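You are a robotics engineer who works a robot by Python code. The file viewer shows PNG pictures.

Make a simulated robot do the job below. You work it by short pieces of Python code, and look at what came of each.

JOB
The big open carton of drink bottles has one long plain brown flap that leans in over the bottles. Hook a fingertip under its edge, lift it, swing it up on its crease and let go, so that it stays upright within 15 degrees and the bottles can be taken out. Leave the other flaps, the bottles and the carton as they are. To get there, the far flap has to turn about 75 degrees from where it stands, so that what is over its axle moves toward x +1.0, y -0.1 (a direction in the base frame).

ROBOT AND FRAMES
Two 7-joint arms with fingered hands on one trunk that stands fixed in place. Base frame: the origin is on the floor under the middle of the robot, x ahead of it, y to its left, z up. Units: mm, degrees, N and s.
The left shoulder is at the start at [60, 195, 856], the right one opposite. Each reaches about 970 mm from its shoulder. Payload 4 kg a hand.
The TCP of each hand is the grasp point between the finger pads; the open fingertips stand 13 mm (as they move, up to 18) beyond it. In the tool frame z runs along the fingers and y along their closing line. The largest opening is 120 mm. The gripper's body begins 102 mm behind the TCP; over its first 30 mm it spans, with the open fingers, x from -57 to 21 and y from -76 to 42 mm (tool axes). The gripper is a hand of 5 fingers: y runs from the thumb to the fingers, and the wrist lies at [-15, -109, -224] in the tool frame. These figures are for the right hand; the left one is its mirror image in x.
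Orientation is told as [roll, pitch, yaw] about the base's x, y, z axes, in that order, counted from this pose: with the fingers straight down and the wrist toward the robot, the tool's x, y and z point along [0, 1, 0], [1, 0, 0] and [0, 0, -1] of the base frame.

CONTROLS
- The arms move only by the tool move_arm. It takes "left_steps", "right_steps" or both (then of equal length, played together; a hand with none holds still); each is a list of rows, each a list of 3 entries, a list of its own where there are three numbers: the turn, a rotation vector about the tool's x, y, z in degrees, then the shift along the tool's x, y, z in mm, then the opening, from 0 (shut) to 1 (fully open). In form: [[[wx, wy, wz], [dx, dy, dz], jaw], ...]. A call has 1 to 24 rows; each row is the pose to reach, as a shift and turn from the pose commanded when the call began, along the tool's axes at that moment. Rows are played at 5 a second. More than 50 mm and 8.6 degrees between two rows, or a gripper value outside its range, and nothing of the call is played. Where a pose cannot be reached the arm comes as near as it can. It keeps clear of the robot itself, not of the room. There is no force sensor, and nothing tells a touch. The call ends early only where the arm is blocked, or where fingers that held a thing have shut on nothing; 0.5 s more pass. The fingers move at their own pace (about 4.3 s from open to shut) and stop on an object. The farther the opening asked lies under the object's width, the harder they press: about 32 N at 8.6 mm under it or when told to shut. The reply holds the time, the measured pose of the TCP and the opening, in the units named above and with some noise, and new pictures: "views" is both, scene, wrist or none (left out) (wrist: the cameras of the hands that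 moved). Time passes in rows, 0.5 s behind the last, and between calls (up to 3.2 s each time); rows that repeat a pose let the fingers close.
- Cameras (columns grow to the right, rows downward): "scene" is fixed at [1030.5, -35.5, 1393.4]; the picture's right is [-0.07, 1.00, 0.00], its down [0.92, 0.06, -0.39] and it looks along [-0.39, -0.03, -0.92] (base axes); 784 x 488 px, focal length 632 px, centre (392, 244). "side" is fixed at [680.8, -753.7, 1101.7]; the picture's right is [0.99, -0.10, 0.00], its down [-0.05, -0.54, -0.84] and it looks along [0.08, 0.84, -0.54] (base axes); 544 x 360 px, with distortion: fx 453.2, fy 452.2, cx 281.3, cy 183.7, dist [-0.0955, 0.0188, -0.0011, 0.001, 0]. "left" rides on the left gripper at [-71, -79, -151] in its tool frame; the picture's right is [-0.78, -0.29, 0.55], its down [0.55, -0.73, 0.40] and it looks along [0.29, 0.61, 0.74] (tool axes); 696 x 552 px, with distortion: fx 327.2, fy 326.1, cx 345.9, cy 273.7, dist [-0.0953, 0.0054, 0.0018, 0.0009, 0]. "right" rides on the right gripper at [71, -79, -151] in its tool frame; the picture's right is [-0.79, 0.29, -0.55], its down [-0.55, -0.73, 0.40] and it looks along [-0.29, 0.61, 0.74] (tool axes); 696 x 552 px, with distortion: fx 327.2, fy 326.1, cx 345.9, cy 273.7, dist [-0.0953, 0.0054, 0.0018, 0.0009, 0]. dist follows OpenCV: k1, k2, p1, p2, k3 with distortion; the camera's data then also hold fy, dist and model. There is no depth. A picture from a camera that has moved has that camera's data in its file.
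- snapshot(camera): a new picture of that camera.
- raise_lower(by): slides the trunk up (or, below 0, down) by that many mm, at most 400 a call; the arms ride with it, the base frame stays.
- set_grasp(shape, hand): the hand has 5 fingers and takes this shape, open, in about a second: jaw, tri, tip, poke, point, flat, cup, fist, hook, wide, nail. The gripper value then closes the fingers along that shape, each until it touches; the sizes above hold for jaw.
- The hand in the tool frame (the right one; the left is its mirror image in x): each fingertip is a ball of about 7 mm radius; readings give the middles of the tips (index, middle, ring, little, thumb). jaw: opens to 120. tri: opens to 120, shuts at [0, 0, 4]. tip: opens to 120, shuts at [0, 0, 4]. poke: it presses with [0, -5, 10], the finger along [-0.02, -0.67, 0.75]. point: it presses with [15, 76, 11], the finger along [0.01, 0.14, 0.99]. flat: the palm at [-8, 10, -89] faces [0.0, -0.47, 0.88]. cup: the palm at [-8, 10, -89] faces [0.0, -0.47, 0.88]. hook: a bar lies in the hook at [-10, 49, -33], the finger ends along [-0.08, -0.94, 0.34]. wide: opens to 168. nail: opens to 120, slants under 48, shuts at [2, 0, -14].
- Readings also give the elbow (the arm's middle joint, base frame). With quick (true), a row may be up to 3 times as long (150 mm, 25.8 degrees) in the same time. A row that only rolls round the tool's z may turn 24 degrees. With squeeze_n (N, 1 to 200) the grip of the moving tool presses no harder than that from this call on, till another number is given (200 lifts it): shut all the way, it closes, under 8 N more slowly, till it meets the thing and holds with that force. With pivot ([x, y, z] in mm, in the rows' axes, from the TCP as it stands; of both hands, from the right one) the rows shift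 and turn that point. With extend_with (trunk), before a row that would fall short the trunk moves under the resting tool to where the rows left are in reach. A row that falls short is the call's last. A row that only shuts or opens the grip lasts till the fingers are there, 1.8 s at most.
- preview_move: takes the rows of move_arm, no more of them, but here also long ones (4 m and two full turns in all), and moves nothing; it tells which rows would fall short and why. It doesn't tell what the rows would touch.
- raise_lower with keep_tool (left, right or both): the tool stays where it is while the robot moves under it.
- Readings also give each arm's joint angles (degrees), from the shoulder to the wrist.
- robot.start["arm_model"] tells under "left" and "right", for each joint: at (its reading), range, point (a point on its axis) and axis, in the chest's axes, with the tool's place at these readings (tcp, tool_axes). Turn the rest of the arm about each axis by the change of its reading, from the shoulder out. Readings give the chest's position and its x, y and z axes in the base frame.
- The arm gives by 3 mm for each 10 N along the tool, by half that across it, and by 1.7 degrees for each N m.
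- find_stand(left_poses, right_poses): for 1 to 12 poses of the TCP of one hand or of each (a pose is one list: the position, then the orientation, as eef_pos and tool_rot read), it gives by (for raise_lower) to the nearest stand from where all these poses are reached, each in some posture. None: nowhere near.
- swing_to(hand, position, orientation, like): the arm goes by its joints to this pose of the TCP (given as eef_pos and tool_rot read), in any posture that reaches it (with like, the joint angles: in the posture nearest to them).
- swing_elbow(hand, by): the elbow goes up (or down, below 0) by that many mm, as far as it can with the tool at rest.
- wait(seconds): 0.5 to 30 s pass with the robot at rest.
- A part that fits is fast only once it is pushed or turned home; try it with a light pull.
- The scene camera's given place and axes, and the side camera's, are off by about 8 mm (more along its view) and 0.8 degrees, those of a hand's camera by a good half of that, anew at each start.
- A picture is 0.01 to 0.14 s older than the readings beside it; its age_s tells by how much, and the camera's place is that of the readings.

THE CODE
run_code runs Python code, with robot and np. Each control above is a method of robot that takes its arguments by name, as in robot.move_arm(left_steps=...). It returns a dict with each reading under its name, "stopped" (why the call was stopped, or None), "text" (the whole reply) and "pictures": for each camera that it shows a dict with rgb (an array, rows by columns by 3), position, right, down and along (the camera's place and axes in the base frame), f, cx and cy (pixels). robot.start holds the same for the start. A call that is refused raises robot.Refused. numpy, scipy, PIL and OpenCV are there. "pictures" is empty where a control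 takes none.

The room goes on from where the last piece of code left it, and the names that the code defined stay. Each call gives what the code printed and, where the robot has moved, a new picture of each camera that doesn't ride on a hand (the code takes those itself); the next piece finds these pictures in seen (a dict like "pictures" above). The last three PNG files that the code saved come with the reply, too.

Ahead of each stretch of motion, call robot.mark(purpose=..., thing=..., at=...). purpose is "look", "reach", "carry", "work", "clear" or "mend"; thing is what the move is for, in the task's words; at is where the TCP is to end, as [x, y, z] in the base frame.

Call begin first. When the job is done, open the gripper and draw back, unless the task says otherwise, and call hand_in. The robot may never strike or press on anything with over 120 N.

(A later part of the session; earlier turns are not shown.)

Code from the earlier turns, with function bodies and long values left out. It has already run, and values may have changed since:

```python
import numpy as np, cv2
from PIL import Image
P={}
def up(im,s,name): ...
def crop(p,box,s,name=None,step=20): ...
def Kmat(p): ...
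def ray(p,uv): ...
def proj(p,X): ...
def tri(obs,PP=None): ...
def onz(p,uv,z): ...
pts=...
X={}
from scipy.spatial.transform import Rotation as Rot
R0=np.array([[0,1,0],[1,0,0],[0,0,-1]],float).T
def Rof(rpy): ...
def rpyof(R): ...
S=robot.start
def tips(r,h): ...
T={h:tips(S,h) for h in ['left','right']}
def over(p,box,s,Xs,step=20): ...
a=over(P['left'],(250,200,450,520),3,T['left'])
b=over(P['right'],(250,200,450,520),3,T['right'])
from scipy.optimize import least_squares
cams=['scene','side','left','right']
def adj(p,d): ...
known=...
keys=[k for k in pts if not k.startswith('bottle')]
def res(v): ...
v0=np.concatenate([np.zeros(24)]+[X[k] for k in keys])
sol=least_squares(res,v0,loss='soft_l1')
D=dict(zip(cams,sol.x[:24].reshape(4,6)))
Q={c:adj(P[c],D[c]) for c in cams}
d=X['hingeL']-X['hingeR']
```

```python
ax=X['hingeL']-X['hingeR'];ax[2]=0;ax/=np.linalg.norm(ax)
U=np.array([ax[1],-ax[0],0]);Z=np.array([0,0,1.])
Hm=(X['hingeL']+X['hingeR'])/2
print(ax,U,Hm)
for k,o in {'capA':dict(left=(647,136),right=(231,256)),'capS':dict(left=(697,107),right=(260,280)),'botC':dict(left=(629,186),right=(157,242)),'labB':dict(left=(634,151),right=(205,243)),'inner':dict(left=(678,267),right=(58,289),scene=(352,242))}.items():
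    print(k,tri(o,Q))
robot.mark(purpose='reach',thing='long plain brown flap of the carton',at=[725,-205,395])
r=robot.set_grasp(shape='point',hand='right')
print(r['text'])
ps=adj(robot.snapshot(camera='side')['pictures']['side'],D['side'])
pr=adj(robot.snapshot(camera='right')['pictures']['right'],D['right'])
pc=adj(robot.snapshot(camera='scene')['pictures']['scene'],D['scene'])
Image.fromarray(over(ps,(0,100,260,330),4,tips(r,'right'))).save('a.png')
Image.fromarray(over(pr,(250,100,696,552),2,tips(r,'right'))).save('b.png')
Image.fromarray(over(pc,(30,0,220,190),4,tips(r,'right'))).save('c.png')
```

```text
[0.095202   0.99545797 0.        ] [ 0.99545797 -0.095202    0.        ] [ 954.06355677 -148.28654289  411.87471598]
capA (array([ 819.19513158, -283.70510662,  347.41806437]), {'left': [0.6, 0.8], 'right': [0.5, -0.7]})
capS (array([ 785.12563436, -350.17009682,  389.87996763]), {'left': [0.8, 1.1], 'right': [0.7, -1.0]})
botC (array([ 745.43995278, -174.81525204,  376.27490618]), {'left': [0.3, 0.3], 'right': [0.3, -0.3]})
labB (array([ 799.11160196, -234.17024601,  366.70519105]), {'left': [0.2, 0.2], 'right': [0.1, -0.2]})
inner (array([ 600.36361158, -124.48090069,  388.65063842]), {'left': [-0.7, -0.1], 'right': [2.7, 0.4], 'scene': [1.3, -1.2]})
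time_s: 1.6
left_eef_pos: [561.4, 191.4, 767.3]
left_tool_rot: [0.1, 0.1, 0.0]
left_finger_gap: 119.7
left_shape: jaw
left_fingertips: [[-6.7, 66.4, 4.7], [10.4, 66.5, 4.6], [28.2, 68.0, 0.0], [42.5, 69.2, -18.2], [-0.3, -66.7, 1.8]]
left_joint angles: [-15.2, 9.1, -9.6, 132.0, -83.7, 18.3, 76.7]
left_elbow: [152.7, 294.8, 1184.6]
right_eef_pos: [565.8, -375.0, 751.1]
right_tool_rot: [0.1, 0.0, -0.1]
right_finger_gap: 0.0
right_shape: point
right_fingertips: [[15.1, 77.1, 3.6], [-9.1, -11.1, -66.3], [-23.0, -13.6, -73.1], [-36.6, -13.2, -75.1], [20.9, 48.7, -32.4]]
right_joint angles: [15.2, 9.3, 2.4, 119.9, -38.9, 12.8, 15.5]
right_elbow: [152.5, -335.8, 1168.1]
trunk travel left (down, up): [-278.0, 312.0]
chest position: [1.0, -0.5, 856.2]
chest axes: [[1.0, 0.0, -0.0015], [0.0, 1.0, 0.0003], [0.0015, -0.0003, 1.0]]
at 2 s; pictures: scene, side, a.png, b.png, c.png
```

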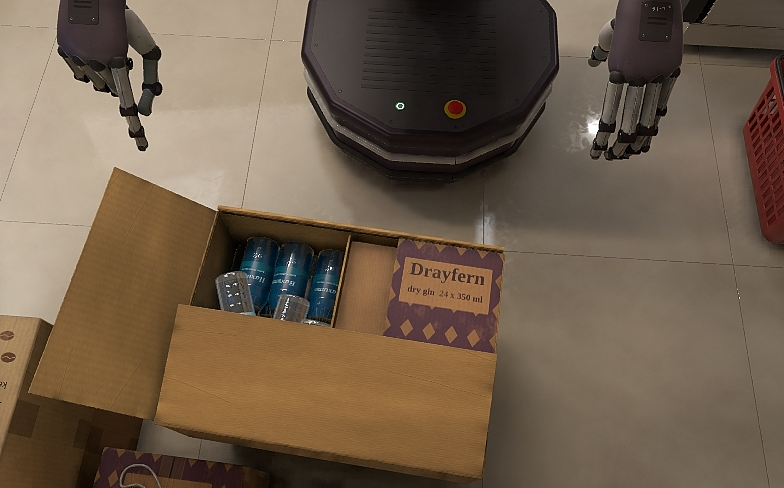

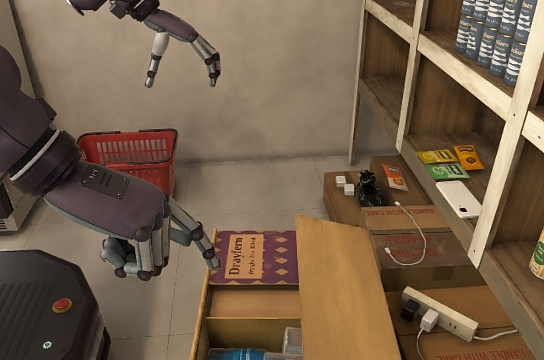

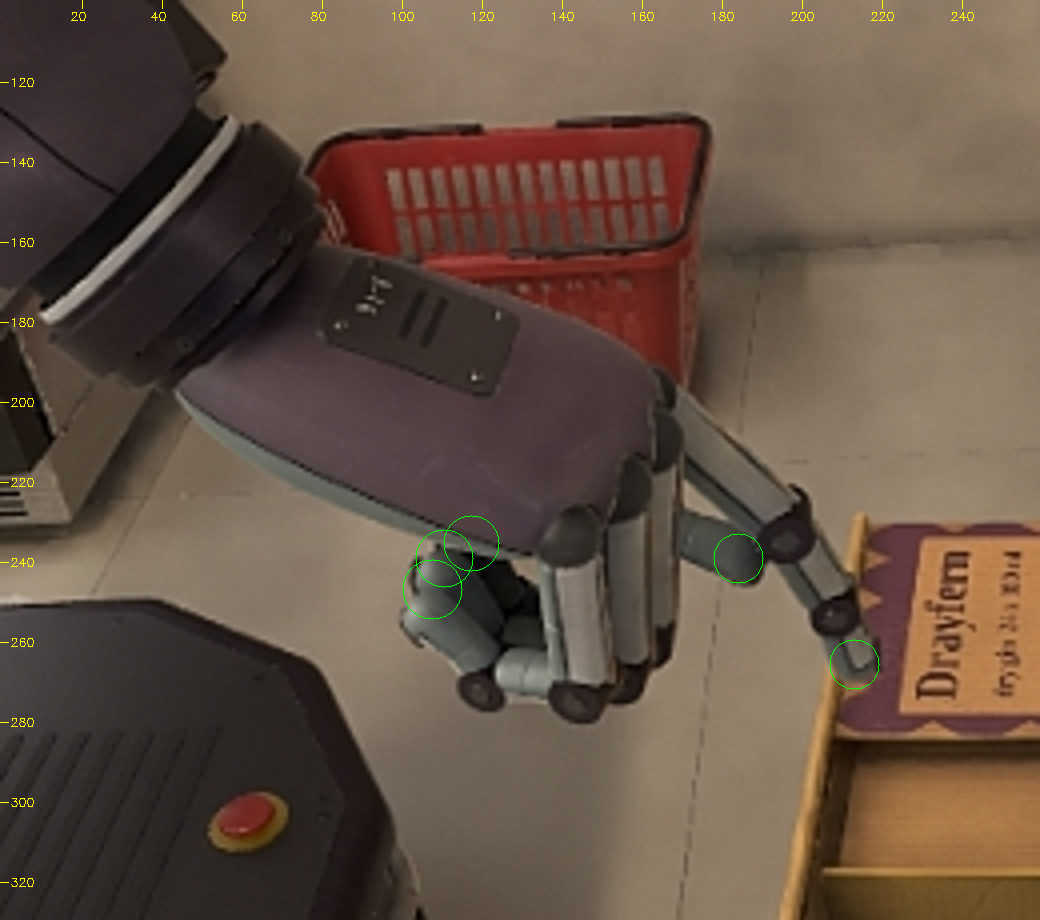

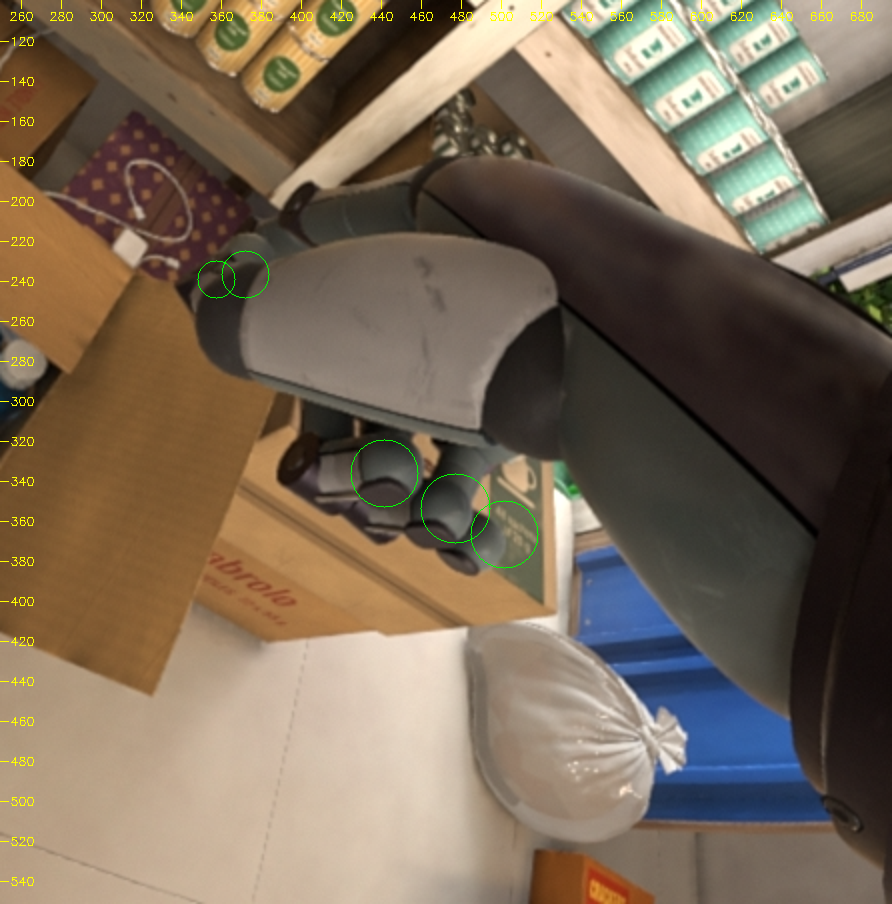

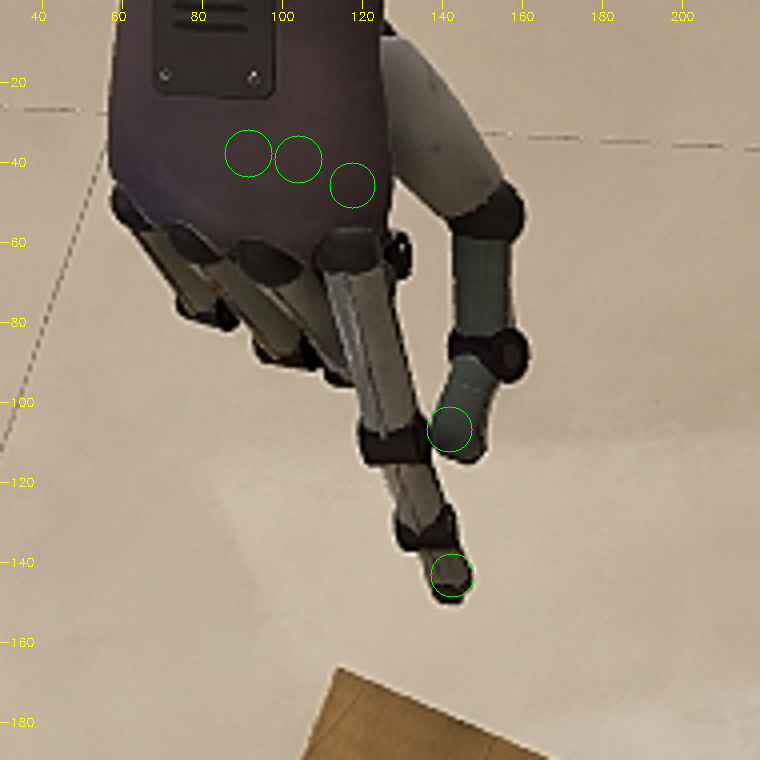

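```python
Rr=Rof(r['right_tool_rot']);pr0=np.array(r['right_eef_pos'])
def ontool(uv,xt):
    o,v=ray(ps,uv);o=Rr.T@(o-pr0);v=Rr.T@v;return (o+v*(xt-o[0])/v[0]).round(1)
for n,uv,xt in [('tip',(213,265),15),('DIP',(208,253),8),('PIP',(197,234),7),('litPIP',(143,275),-50),('litDIP',(119,272),-46),('ringPIP',(154,270),-34),('midPIP',(162,261),-17),('flangeLow',(10,180),-45)]: print(n,ontool(uv,xt))
print('right flap corner',tri(dict(scene=(114.5,167),right=(325.5,446)),{'scene':pc,'right':pr}))
TIP=np.array([15.1,77.1,3.6])
yaw=np.degrees(np.arctan2(U[1],U[0]))
H=Hm-100*ax
def pose_tip(tip,th,yw=yaw):
    R=Rof([0,-th,yw]);return tip-R@TIP,R
def arc(rad,ang): a=np.radians(ang);return H-U*rad*np.cos(a)+Z*rad*np.sin(a)
cmd=[np.array([566.,-374.9,751.]),Rof([0.1,0,-0.1])]
def rows(poses,base=None,jaw=1):
    p0,Rb=base or cmd
    return [[np.degrees(Rot.from_matrix(Rb.T@R).as_rotvec()).tolist(),(Rb.T@(p-p0)).tolist(),jaw] for p,R in poses]
def steps(poses):
    L=[tuple(cmd)]+list(poses)
    return [(round(np.linalg.norm(b[0]-a[0]),1),round(np.degrees(Rot.from_matrix(a[1].T@b[1]).magnitude()),1)) for a,b in zip(L,L[1:])]
t0=cmd[0]+cmd[1]@TIP
t1=H-U*(175+22)+Z*(436-H[2])
c1=t1-U*55+Z*70
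app=[]
N=14
for i in range(1,N+1):
    s=i/N;s=0.35*s+0.65*(3*s*s-2*s**3)
    t=(1-s)**2*t0+2*s*(1-s)*c1+s*s*t1
    app.append(pose_tip(t,33*s,yaw*s))
print(steps(app));print(t1,app[-1][0])
for p,R in app[-4:]: print((p+R@TIP).round(),(p+R@[-15,-109,-224]).round(),(p+R@[71,-79,-151]).round())
sw=[pose_tip(arc(165,a),th) for a,th in [(6,33),(20,39),(35,45),(50,49),(70,50),(95,50),(115,50)]]
pv=robot.preview_move(right_steps=rows(app+sw));print(pv['text'])
```

```text
tip [15.  77.1  2.7]
DIP [  8.   73.9 -21.6]
PIP [  7.   65.  -49.5]
litPIP [-50.   17.3 -49.6]
litDIP [-46.   -5.6 -51.4]
ringPIP [-34.   24.1 -40.4]
midPIP [-17.   29.4 -36.4]
flangeLow [ -45.   -74.6 -157.7]
right flap corner (array([ 556.29225367, -504.9865589 ,  525.11583003]), {'scene': [0.1, 0.1], 'right': [0.1, 0.1]})
[(np.float64(20.5), np.float64(1.1)), (np.float64(29.8), np.float64(1.7)), (np.float64(36.5), np.float64(2.2)), (np.float64(40.5), np.float64(2.6)), (np.float64(42.0), np.float64(2.9)), (np.float64(41.5), np.float64(3.1)), (np.float64(39.2), np.float64(3.1)), (np.float64(35.6), np.float64(3.1)), (np.float64(31.3), np.float64(3.1)), (np.float64(26.5), np.float64(2.9)), (np.float64(21.6), np.float64(2.6)), (np.float64(16.8), np.float64(2.2)), (np.float64(12.3), np.float64(1.7)), (np.float64(7.8), np.float64(1.2))]
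[ 748.43813601 -229.07754694  436.        ] [ 680.68098425 -237.76639574  397.02754444]
[ 732. -231.  461.] [ 459. -239.  575.] [ 527. -158.  524.]
[ 739. -229.  449.] [ 462. -235.  553.] [ 532. -155.  505.]
[ 745. -229.  441.] [ 465. -233.  536.] [ 537. -154.  490.]
[ 748. -229.  436.] [ 467. -232.  526.] [ 540. -153.  481.]
right hand would fall short: row 21 (row 21: the arm is stretched; short by 8.0 mm and 0.0 degrees; another posture of the arm reaches the last pose; with extend_with the robot looks for a place from which the rows are in reach)
right fingertips at the last pose, as now bent (base frame): [[1012.0, -254.0, 561.0], [901.0, -268.0, 538.0], [892.0, -282.0, 540.0], [889.0, -295.0, 542.0], [968.0, -244.0, 562.0]]
at 2 s; pictures: scene, side
```

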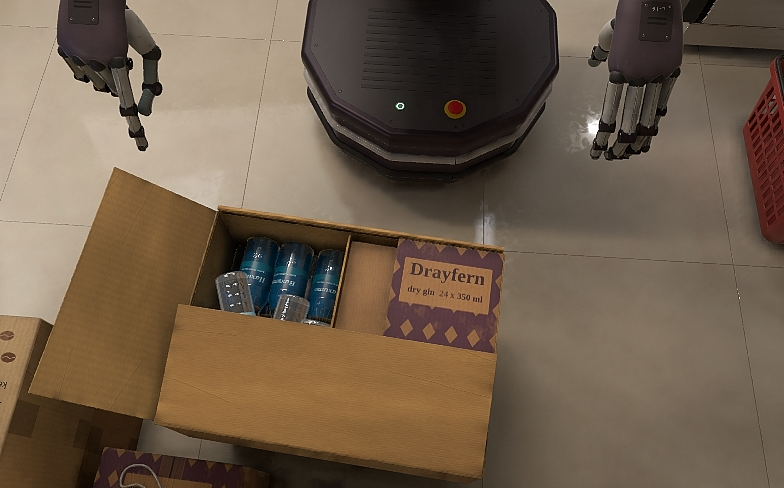

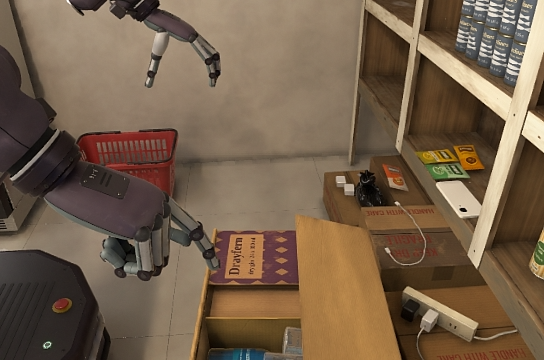

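```python
sw=[pose_tip(arc(165,a),th) for a,th in [(6,33),(20,39),(35,45),(50,46),(70,45),(95,42),(112,40)]]
print(robot.preview_move(right_steps=rows(app+sw))['text'])
def go(poses,**k):
    global cmd
    r=robot.move_arm(right_steps=rows(poses),**k)
    cmd=[poses[-1][0].copy(),poses[-1][1].copy()]
    print('stopped',r['stopped'],'t',r['time_s']);print('cmd',cmd[0].round(1),rpyof(cmd[1]).round(1),'meas',r['right_eef_pos'],r['right_tool_rot'])
    print('tip',tips(r,'right')[0].round(1),r['right_fingertips'][0],r['right_joint angles'],r['right_elbow'],r['chest position'])
    return r
def snap(): return {c:adj(robot.snapshot(camera=c)['pictures'][c],D[c]) for c in cams}
robot.mark(purpose='reach',thing='long plain brown flap of the carton',at=app[-1][0].round().tolist())
r=go(app)
N1=snap()
up(N1['right']['rgb'],1.5,'a.png');up(N1['left']['rgb'],1.5,'b.png')
Image.fromarray(over(N1['scene'],(150,120,450,400),4,tips(r,'right')[:1])).save('c.png')
```

```text
every row is in reach
right fingertips at the last pose, as now bent (base frame): [[1004.0, -254.0, 565.0], [891.0, -267.0, 561.0], [883.0, -281.0, 564.0], [880.0, -294.0, 566.0], [961.0, -244.0, 573.0]]
stopped None t 5.2
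cmd [ 680.7 -237.8  397. ] [  0.  -33.   -5.5] meas [680.3, -237.5, 396.5] [-0.1, -33.0, -5.3]
tip [ 746.7 -228.   434.2] [15.6, 75.2, 3.9] [-18.7, 90.8, -33.8, 95.0, 16.1, -64.5, 14.7] [398.7, -95.4, 854.0] [1.1, -0.5, 853.0]
at 5 s; pictures: scene, side, a.png, b.png, c.png
```

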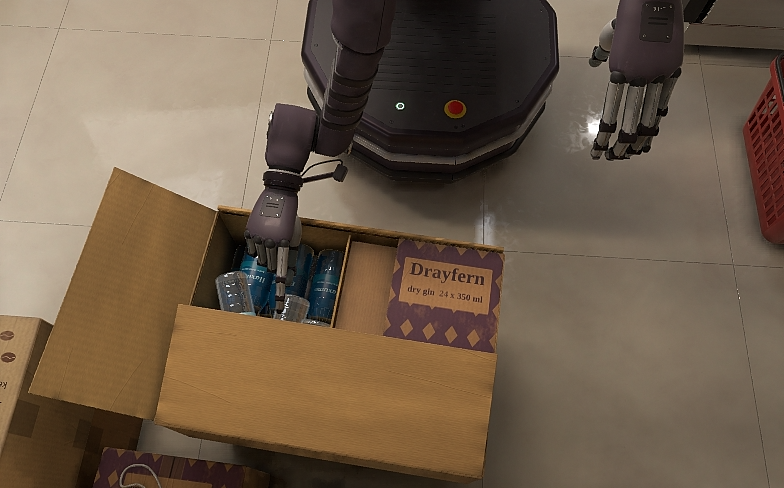

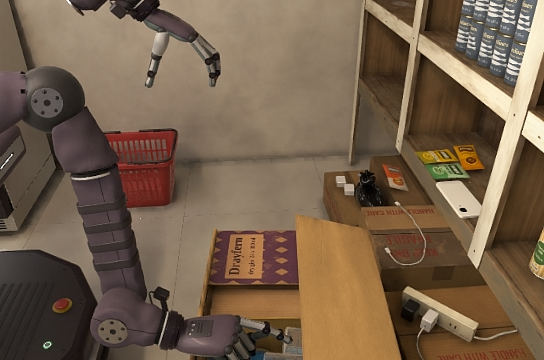

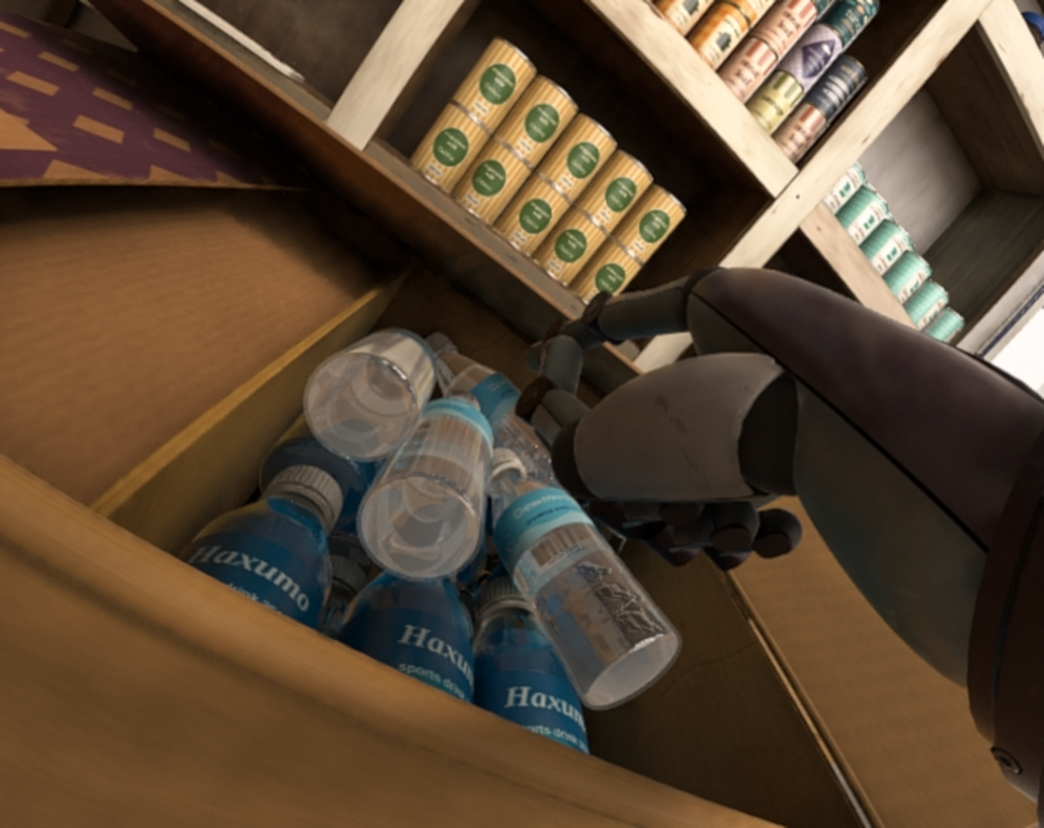

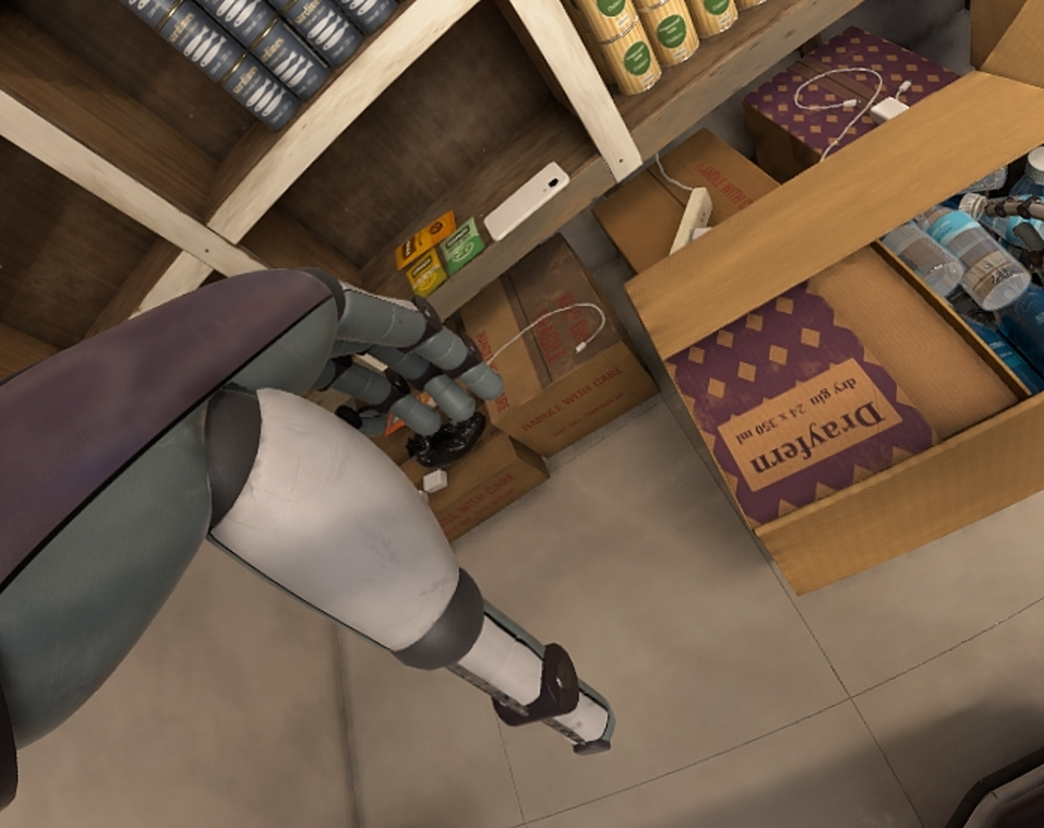

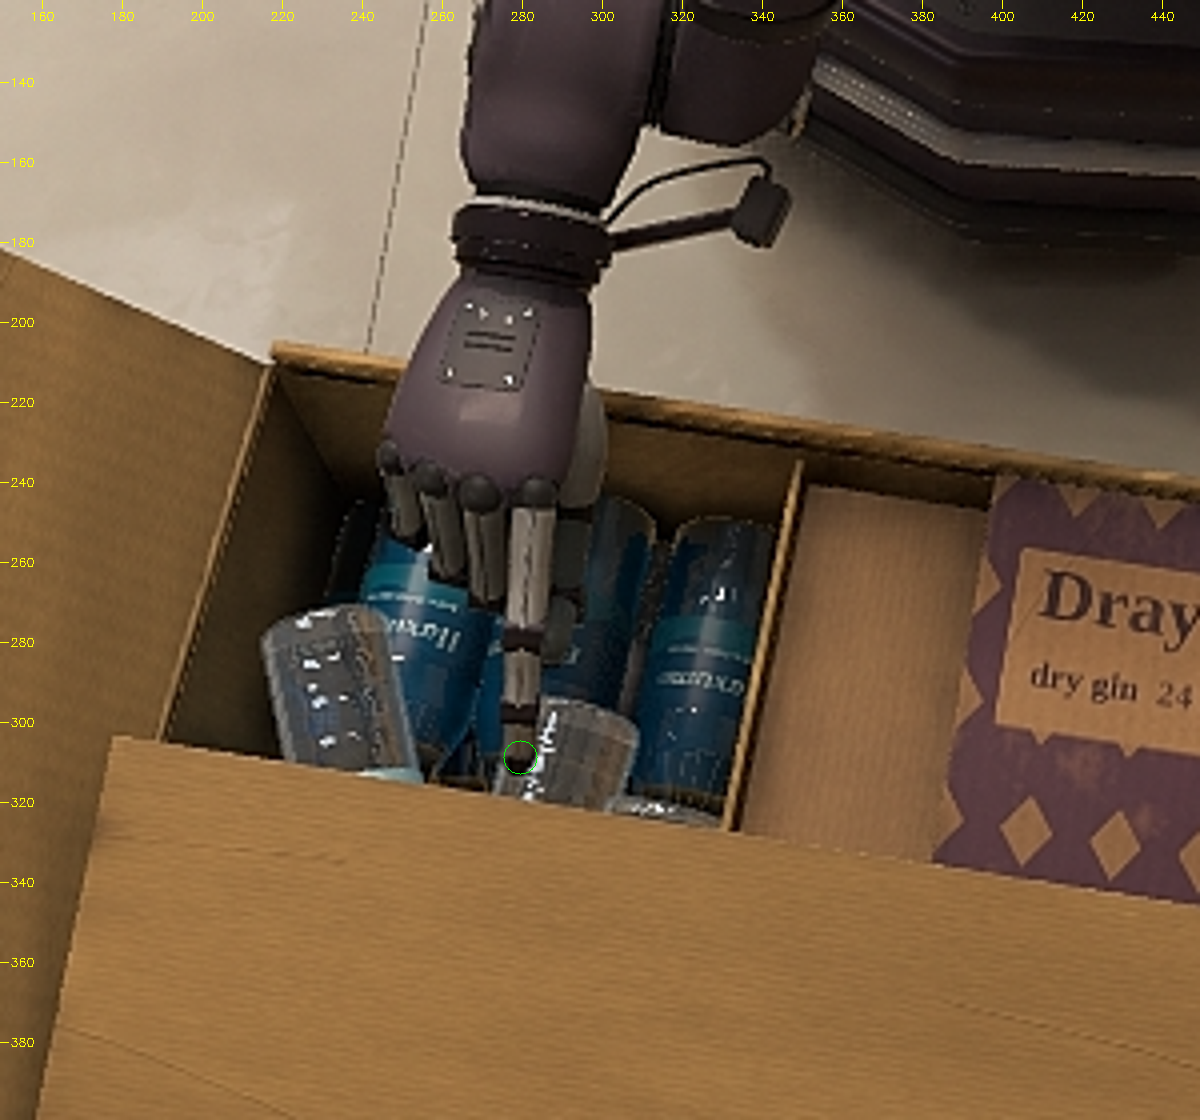

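```python
def flap_pts(ang,L=181):
    a=np.radians(ang);d=-U*L*np.cos(a)+Z*L*np.sin(a)
    return [X['hingeL'],X['hingeL']+d,X['hingeR']+d,X['hingeR']]
def drawflap(p,box,s,angs,gain=1):
    q=dict(p);q['rgb']=(255*(p['rgb']/255.)**(1/gain)).astype(np.uint8)
    a=crop(q,box,s)
    for ang,col in zip(angs,[(0,255,0),(255,0,0),(0,200,255)]):
        F=flap_pts(ang)
        for A,B in zip(F,F[1:]):
            for t in np.linspace(0,1,30):
                x=A+(B-A)*t
                if (x-p['position'])@p['along']<0.5*np.linalg.norm(x-p['position']): continue
                u=proj(p,x)[0];cv2.circle(a,(int((u[0]-box[0]+.5)*s),int((u[1]-box[1]+.5)*s)),1,col,-1)
    return a
Image.fromarray(drawflap(N1['right'],(150,60,480,340),4,[15],1.8)).save('a.png')
Image.fromarray(over(N1['side'],(80,260,340,360),5,tips(r,'right')[:1])).save('b.png')
```

```text
at 5 s; pictures: a.png, b.png
```

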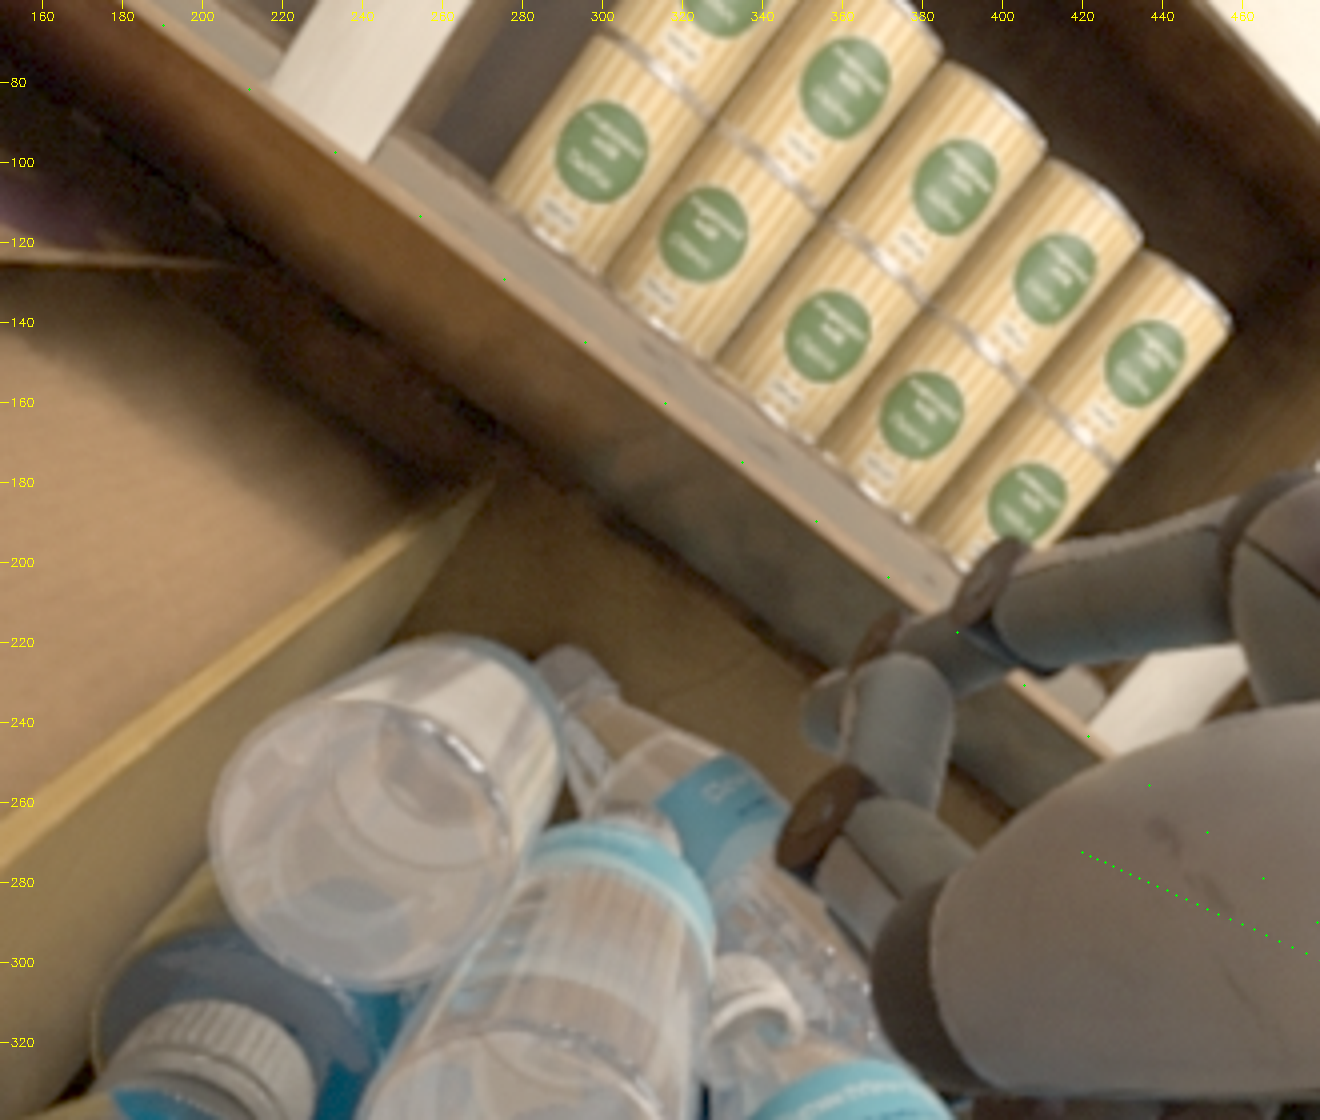

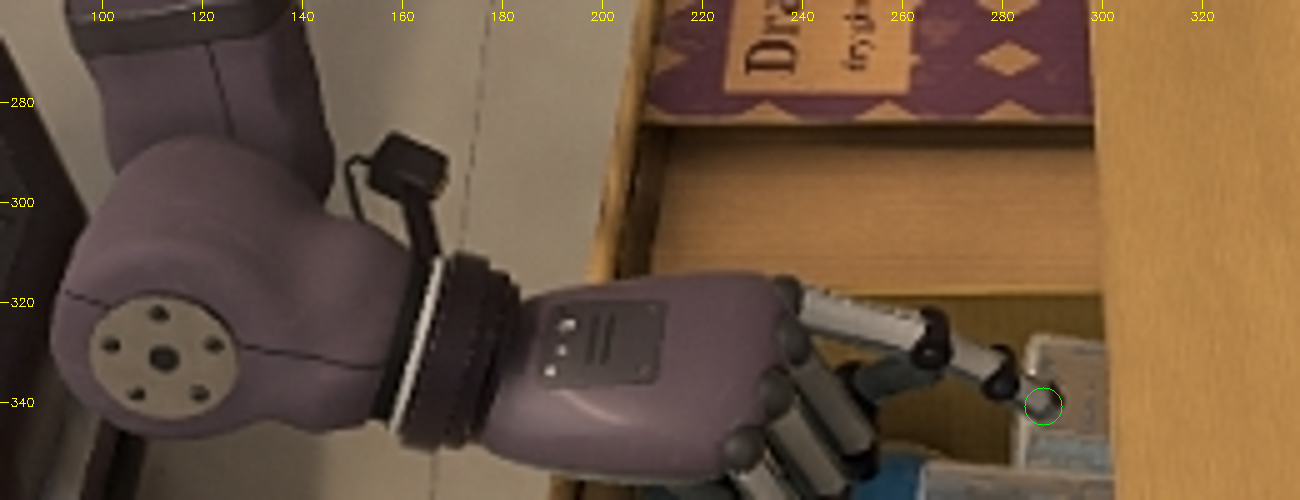

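```python
TIP=np.array([15.6,75.2,3.9])
def thof(a): return float(np.interp(a,[6,20,35,50,70,95,115],[33,39,45,47,46,43,40]))
path=[pose_tip(H-U*184+Z*(429-H[2]),33),pose_tip(H-U*169+Z*(427-H[2]),33)]
for a in [6.5,10,14,19,24,30,36,42,48,54,60,66,72,78,83,88,92,95]:
    path.append(pose_tip(arc(162,a),thof(a)))
print(steps(path))
robot.mark(purpose='work',thing='long plain brown flap of the carton',at=path[-1][0].round().tolist())
r=go(path)
N2=snap()
up(N2['right']['rgb'],1.5,'a.png')
Image.fromarray(drawflap(N2['side'],(180,120,480,360),4,[90,100])).save('b.png')
Image.fromarray(drawflap(N2['left'],(346,0,696,410),2,[90,100])).save('c.png')
```

```text
[(np.float64(15.5), np.float64(0.0)), (np.float64(15.1), np.float64(0.0)), (np.float64(8.7), np.float64(0.2)), (np.float64(8.5), np.float64(1.5)), (np.float64(9.8), np.float64(1.7)), (np.float64(12.6), np.float64(2.1)), (np.float64(12.9), np.float64(2.0)), (np.float64(15.9), np.float64(2.4)), (np.float64(16.4), np.float64(2.1)), (np.float64(16.8), np.float64(0.8)), (np.float64(17.0), np.float64(0.8)), (np.float64(17.0), np.float64(0.1)), (np.float64(16.9), np.float64(0.3)), (np.float64(16.8), np.float64(0.3)), (np.float64(16.7), np.float64(0.4)), (np.float64(16.5), np.float64(0.7)), (np.float64(13.7), np.float64(0.6)), (np.float64(13.7), np.float64(0.6)), (np.float64(10.9), np.float64(0.5)), (np.float64(8.2), np.float64(0.4))]
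stopped None t 10.4
cmd [ 899.7 -259.2  524.8] [  0.  -43.   -5.5] meas [900.1, -260.9, 523.5] [-0.2, -43.2, -5.2]
tip [ 958.8 -250.6  572.1] [15.6, 75.2, 3.9] [-10.1, 88.8, -36.9, 56.0, 14.9, -38.9, 7.4] [412.3, -152.4, 845.0] [1.7, -0.3, 855.9]
at 10 s; pictures: scene, side, a.png, b.png, c.png
```

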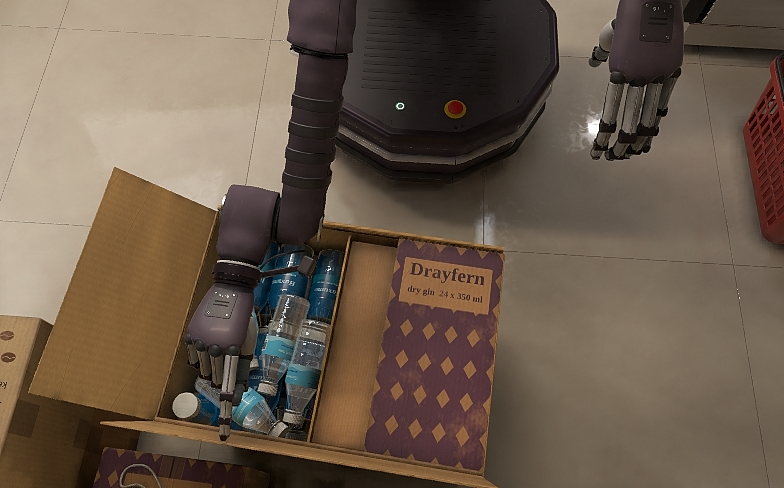

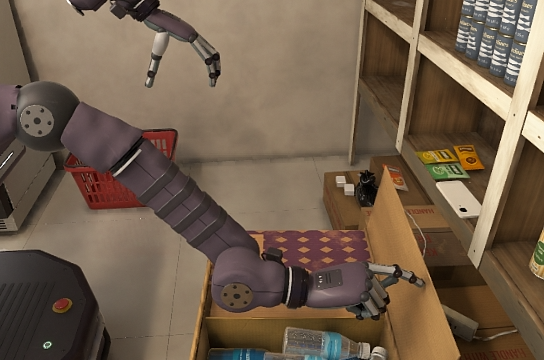

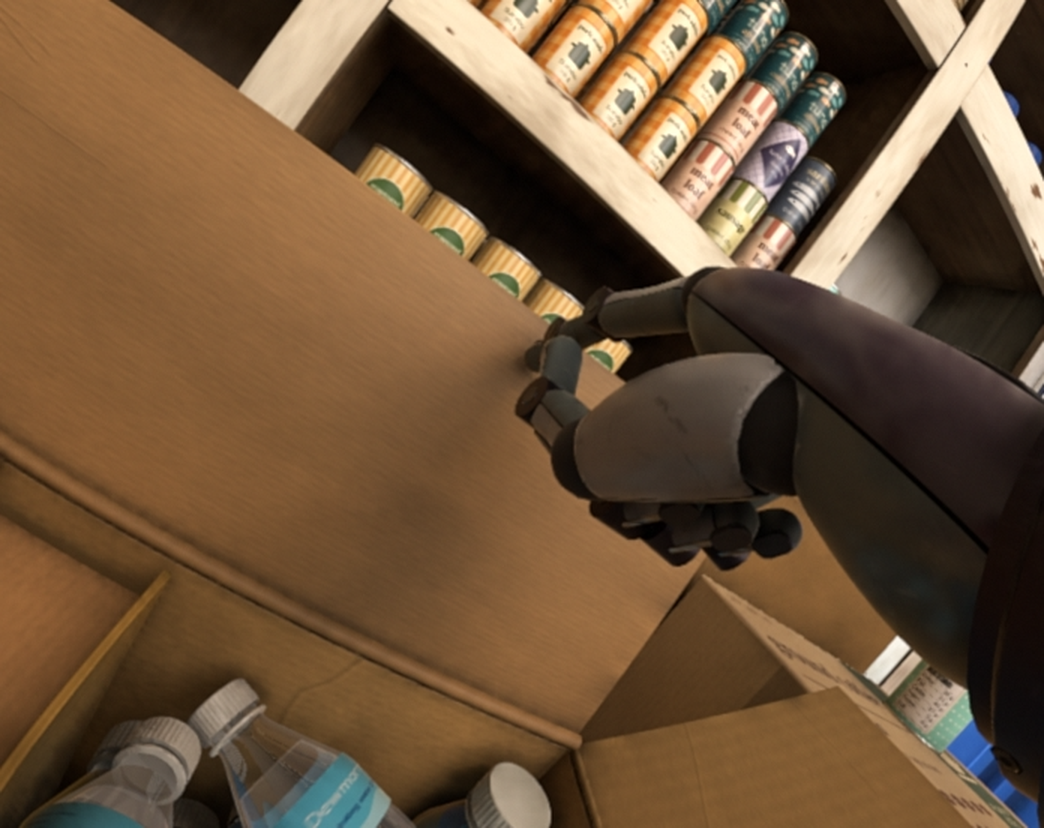

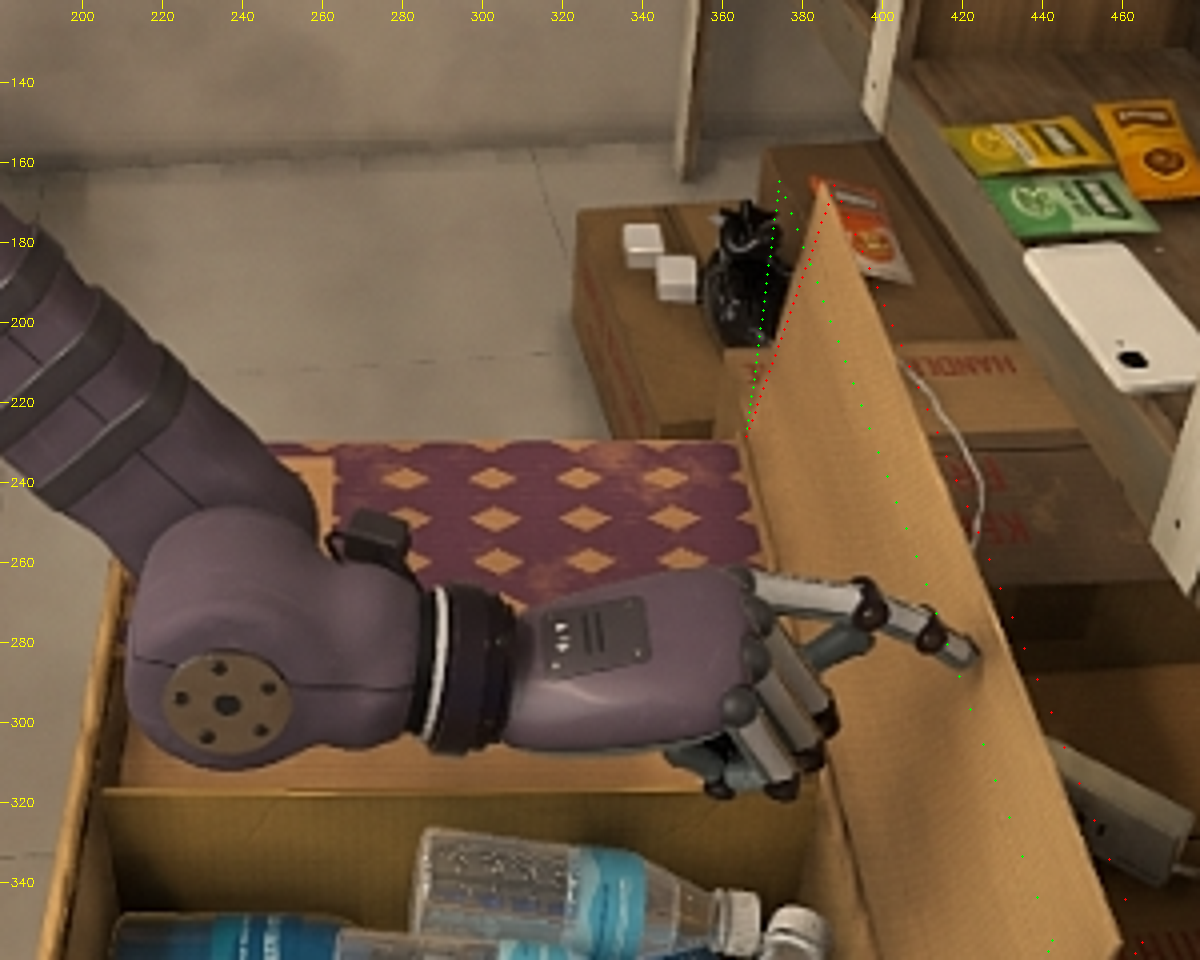

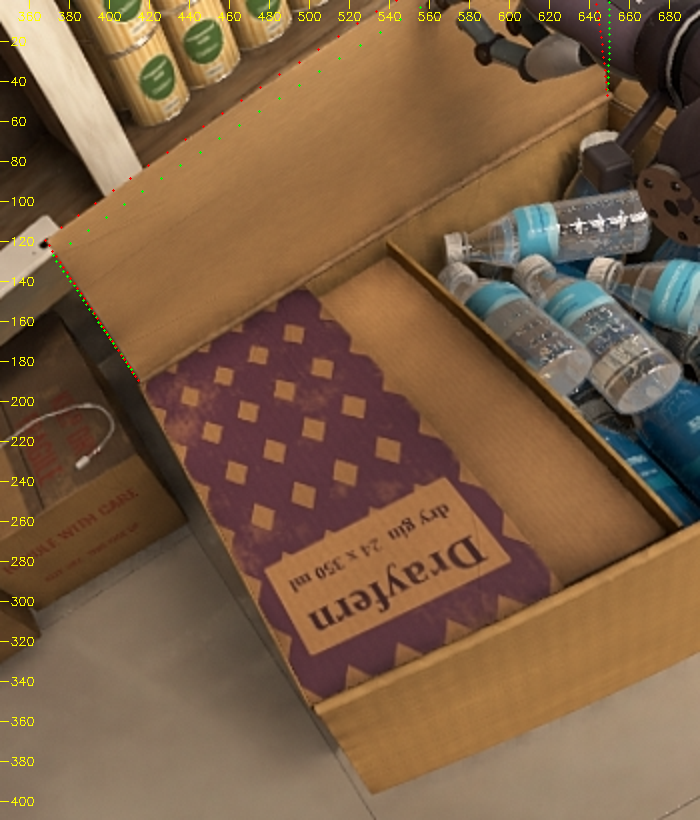

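```python
tA=arc(162,95)
path=[pose_tip(tA-U*d,43) for d in [5,13,24,37,51,63,72]]
robot.mark(purpose='clear',thing='long plain brown flap of the carton',at=path[-1][0].round().tolist())
r=go(path)
N3=snap()
up(N3['right']['rgb'],1.5,'a.png')
Image.fromarray(drawflap(N3['side'],(180,120,480,360),4,[90,100,80])).save('b.png')
Image.fromarray(drawflap(N3['scene'],(80,330,530,488),3,[90,100,80])).save('c.png')
```

```text
stopped None t 12.2
cmd [ 828.  -252.4  524.8] [  0.  -43.   -5.5] meas [826.3, -252.3, 524.6] [-0.2, -43.2, -5.2]
tip [ 885.  -242.   573.2] [15.6, 75.2, 3.9] [-17.3, 83.3, -37.9, 78.9, 14.4, -52.8, 11.7] [407.5, -120.1, 893.1] [1.5, -0.2, 856.2]
at 12 s; pictures: scene, side, a.png, b.png, c.png
```

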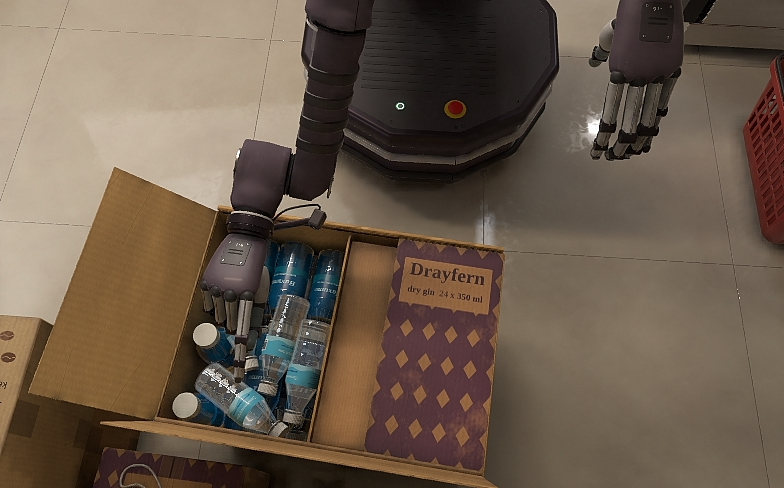

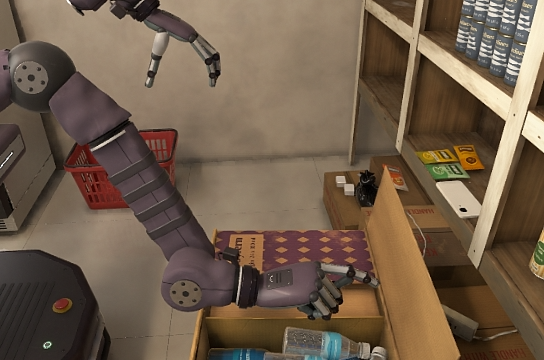

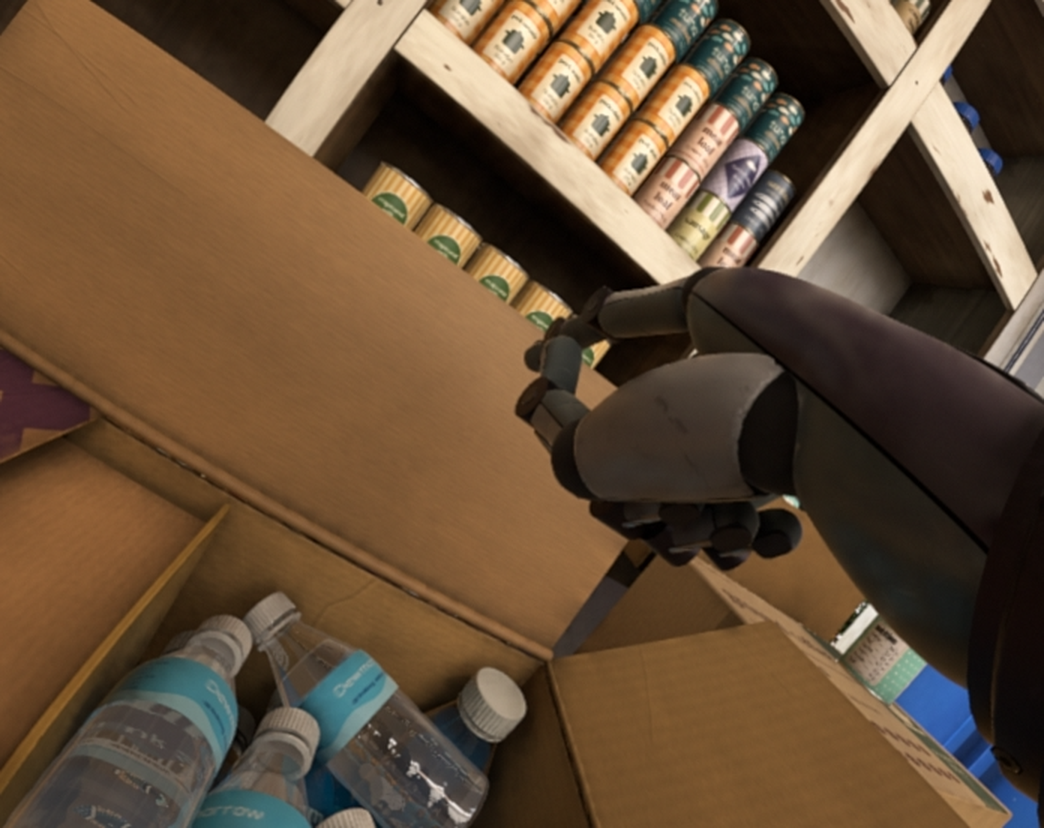

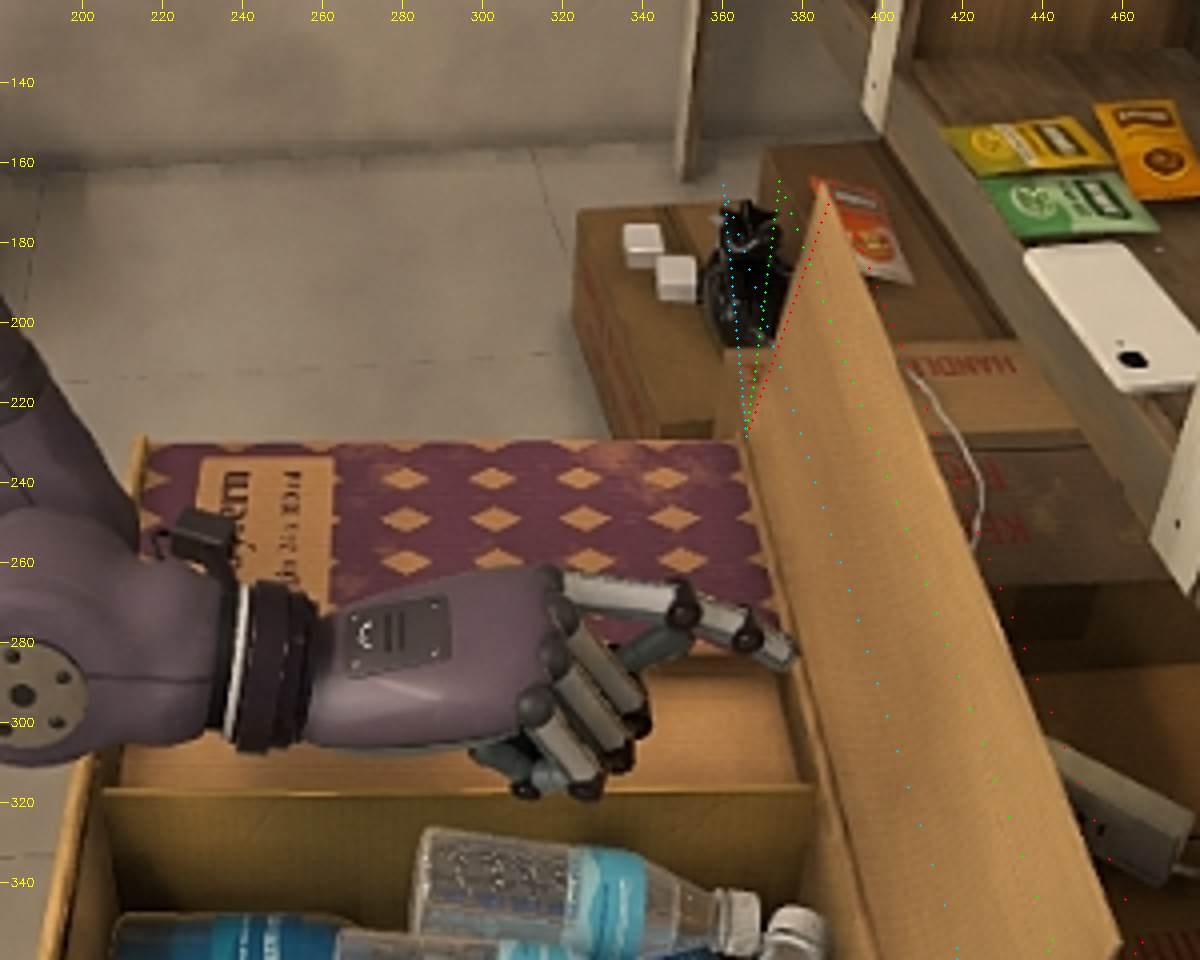

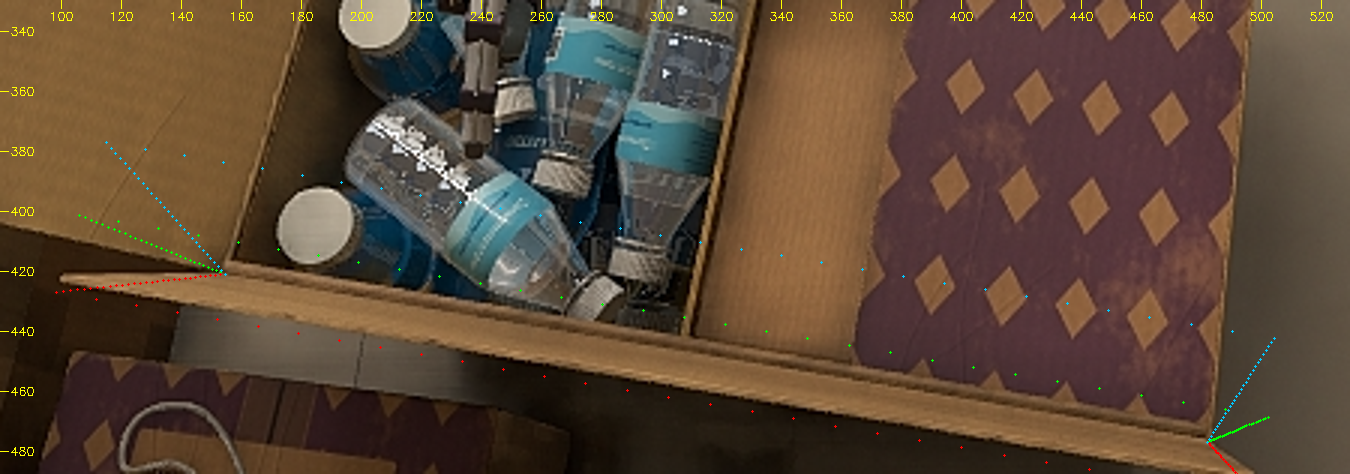

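```python
tB=tA-U*72;tC=tB-U*170+Z*150
path=[]
for i in range(1,9):
    s=i/8;s=0.35*s+0.65*(3*s*s-2*s**3)
    path.append(pose_tip(tB+(tC-tB)*s,43-18*s))
robot.mark(purpose='clear',thing='long plain brown flap of the carton',at=path[-1][0].round().tolist())
r=go(path)
N4=snap()
for c,uv,i in [('scene',(100,422.5),2),('side',(384.7,164.5),1),('side',(459.5,355),2)]:
    A=np.arange(70,120,.1);e=[np.linalg.norm(proj(N4[c],flap_pts(a)[i])[0]-uv) for a in A];print(c,round(A[np.argmin(e)],1),round(min(e),1))
Image.fromarray(drawflap(N4['side'],(180,120,480,360),4,[90,105,75])).save('a.png')
Image.fromarray(drawflap(N4['scene'],(80,330,530,488),3,[90,105,75])).save('b.png')
Image.fromarray(np.vstack([crop(P['scene'],(20,160,530,488),2),crop(N4['scene'],(20,160,530,488),2)])).save('c.png')
```

```text
stopped None t 14.2
cmd [ 646.7 -235.   695. ] [  0.  -25.   -5.5] meas [645.5, -237.0, 691.7] [-0.1, -24.8, -5.4]
tip [ 716.6 -228.1  719.7] [15.6, 75.2, 3.9] [-46.2, 44.2, -50.7, 125.3, 4.2, -35.8, 12.2] [265.0, -116.8, 1136.0] [1.1, -0.2, 856.4]
scene 98.3 0.5
side 97.3 0.9
side 97.4 0.4
at 14 s; pictures: scene, side, a.png, b.png, c.png
```

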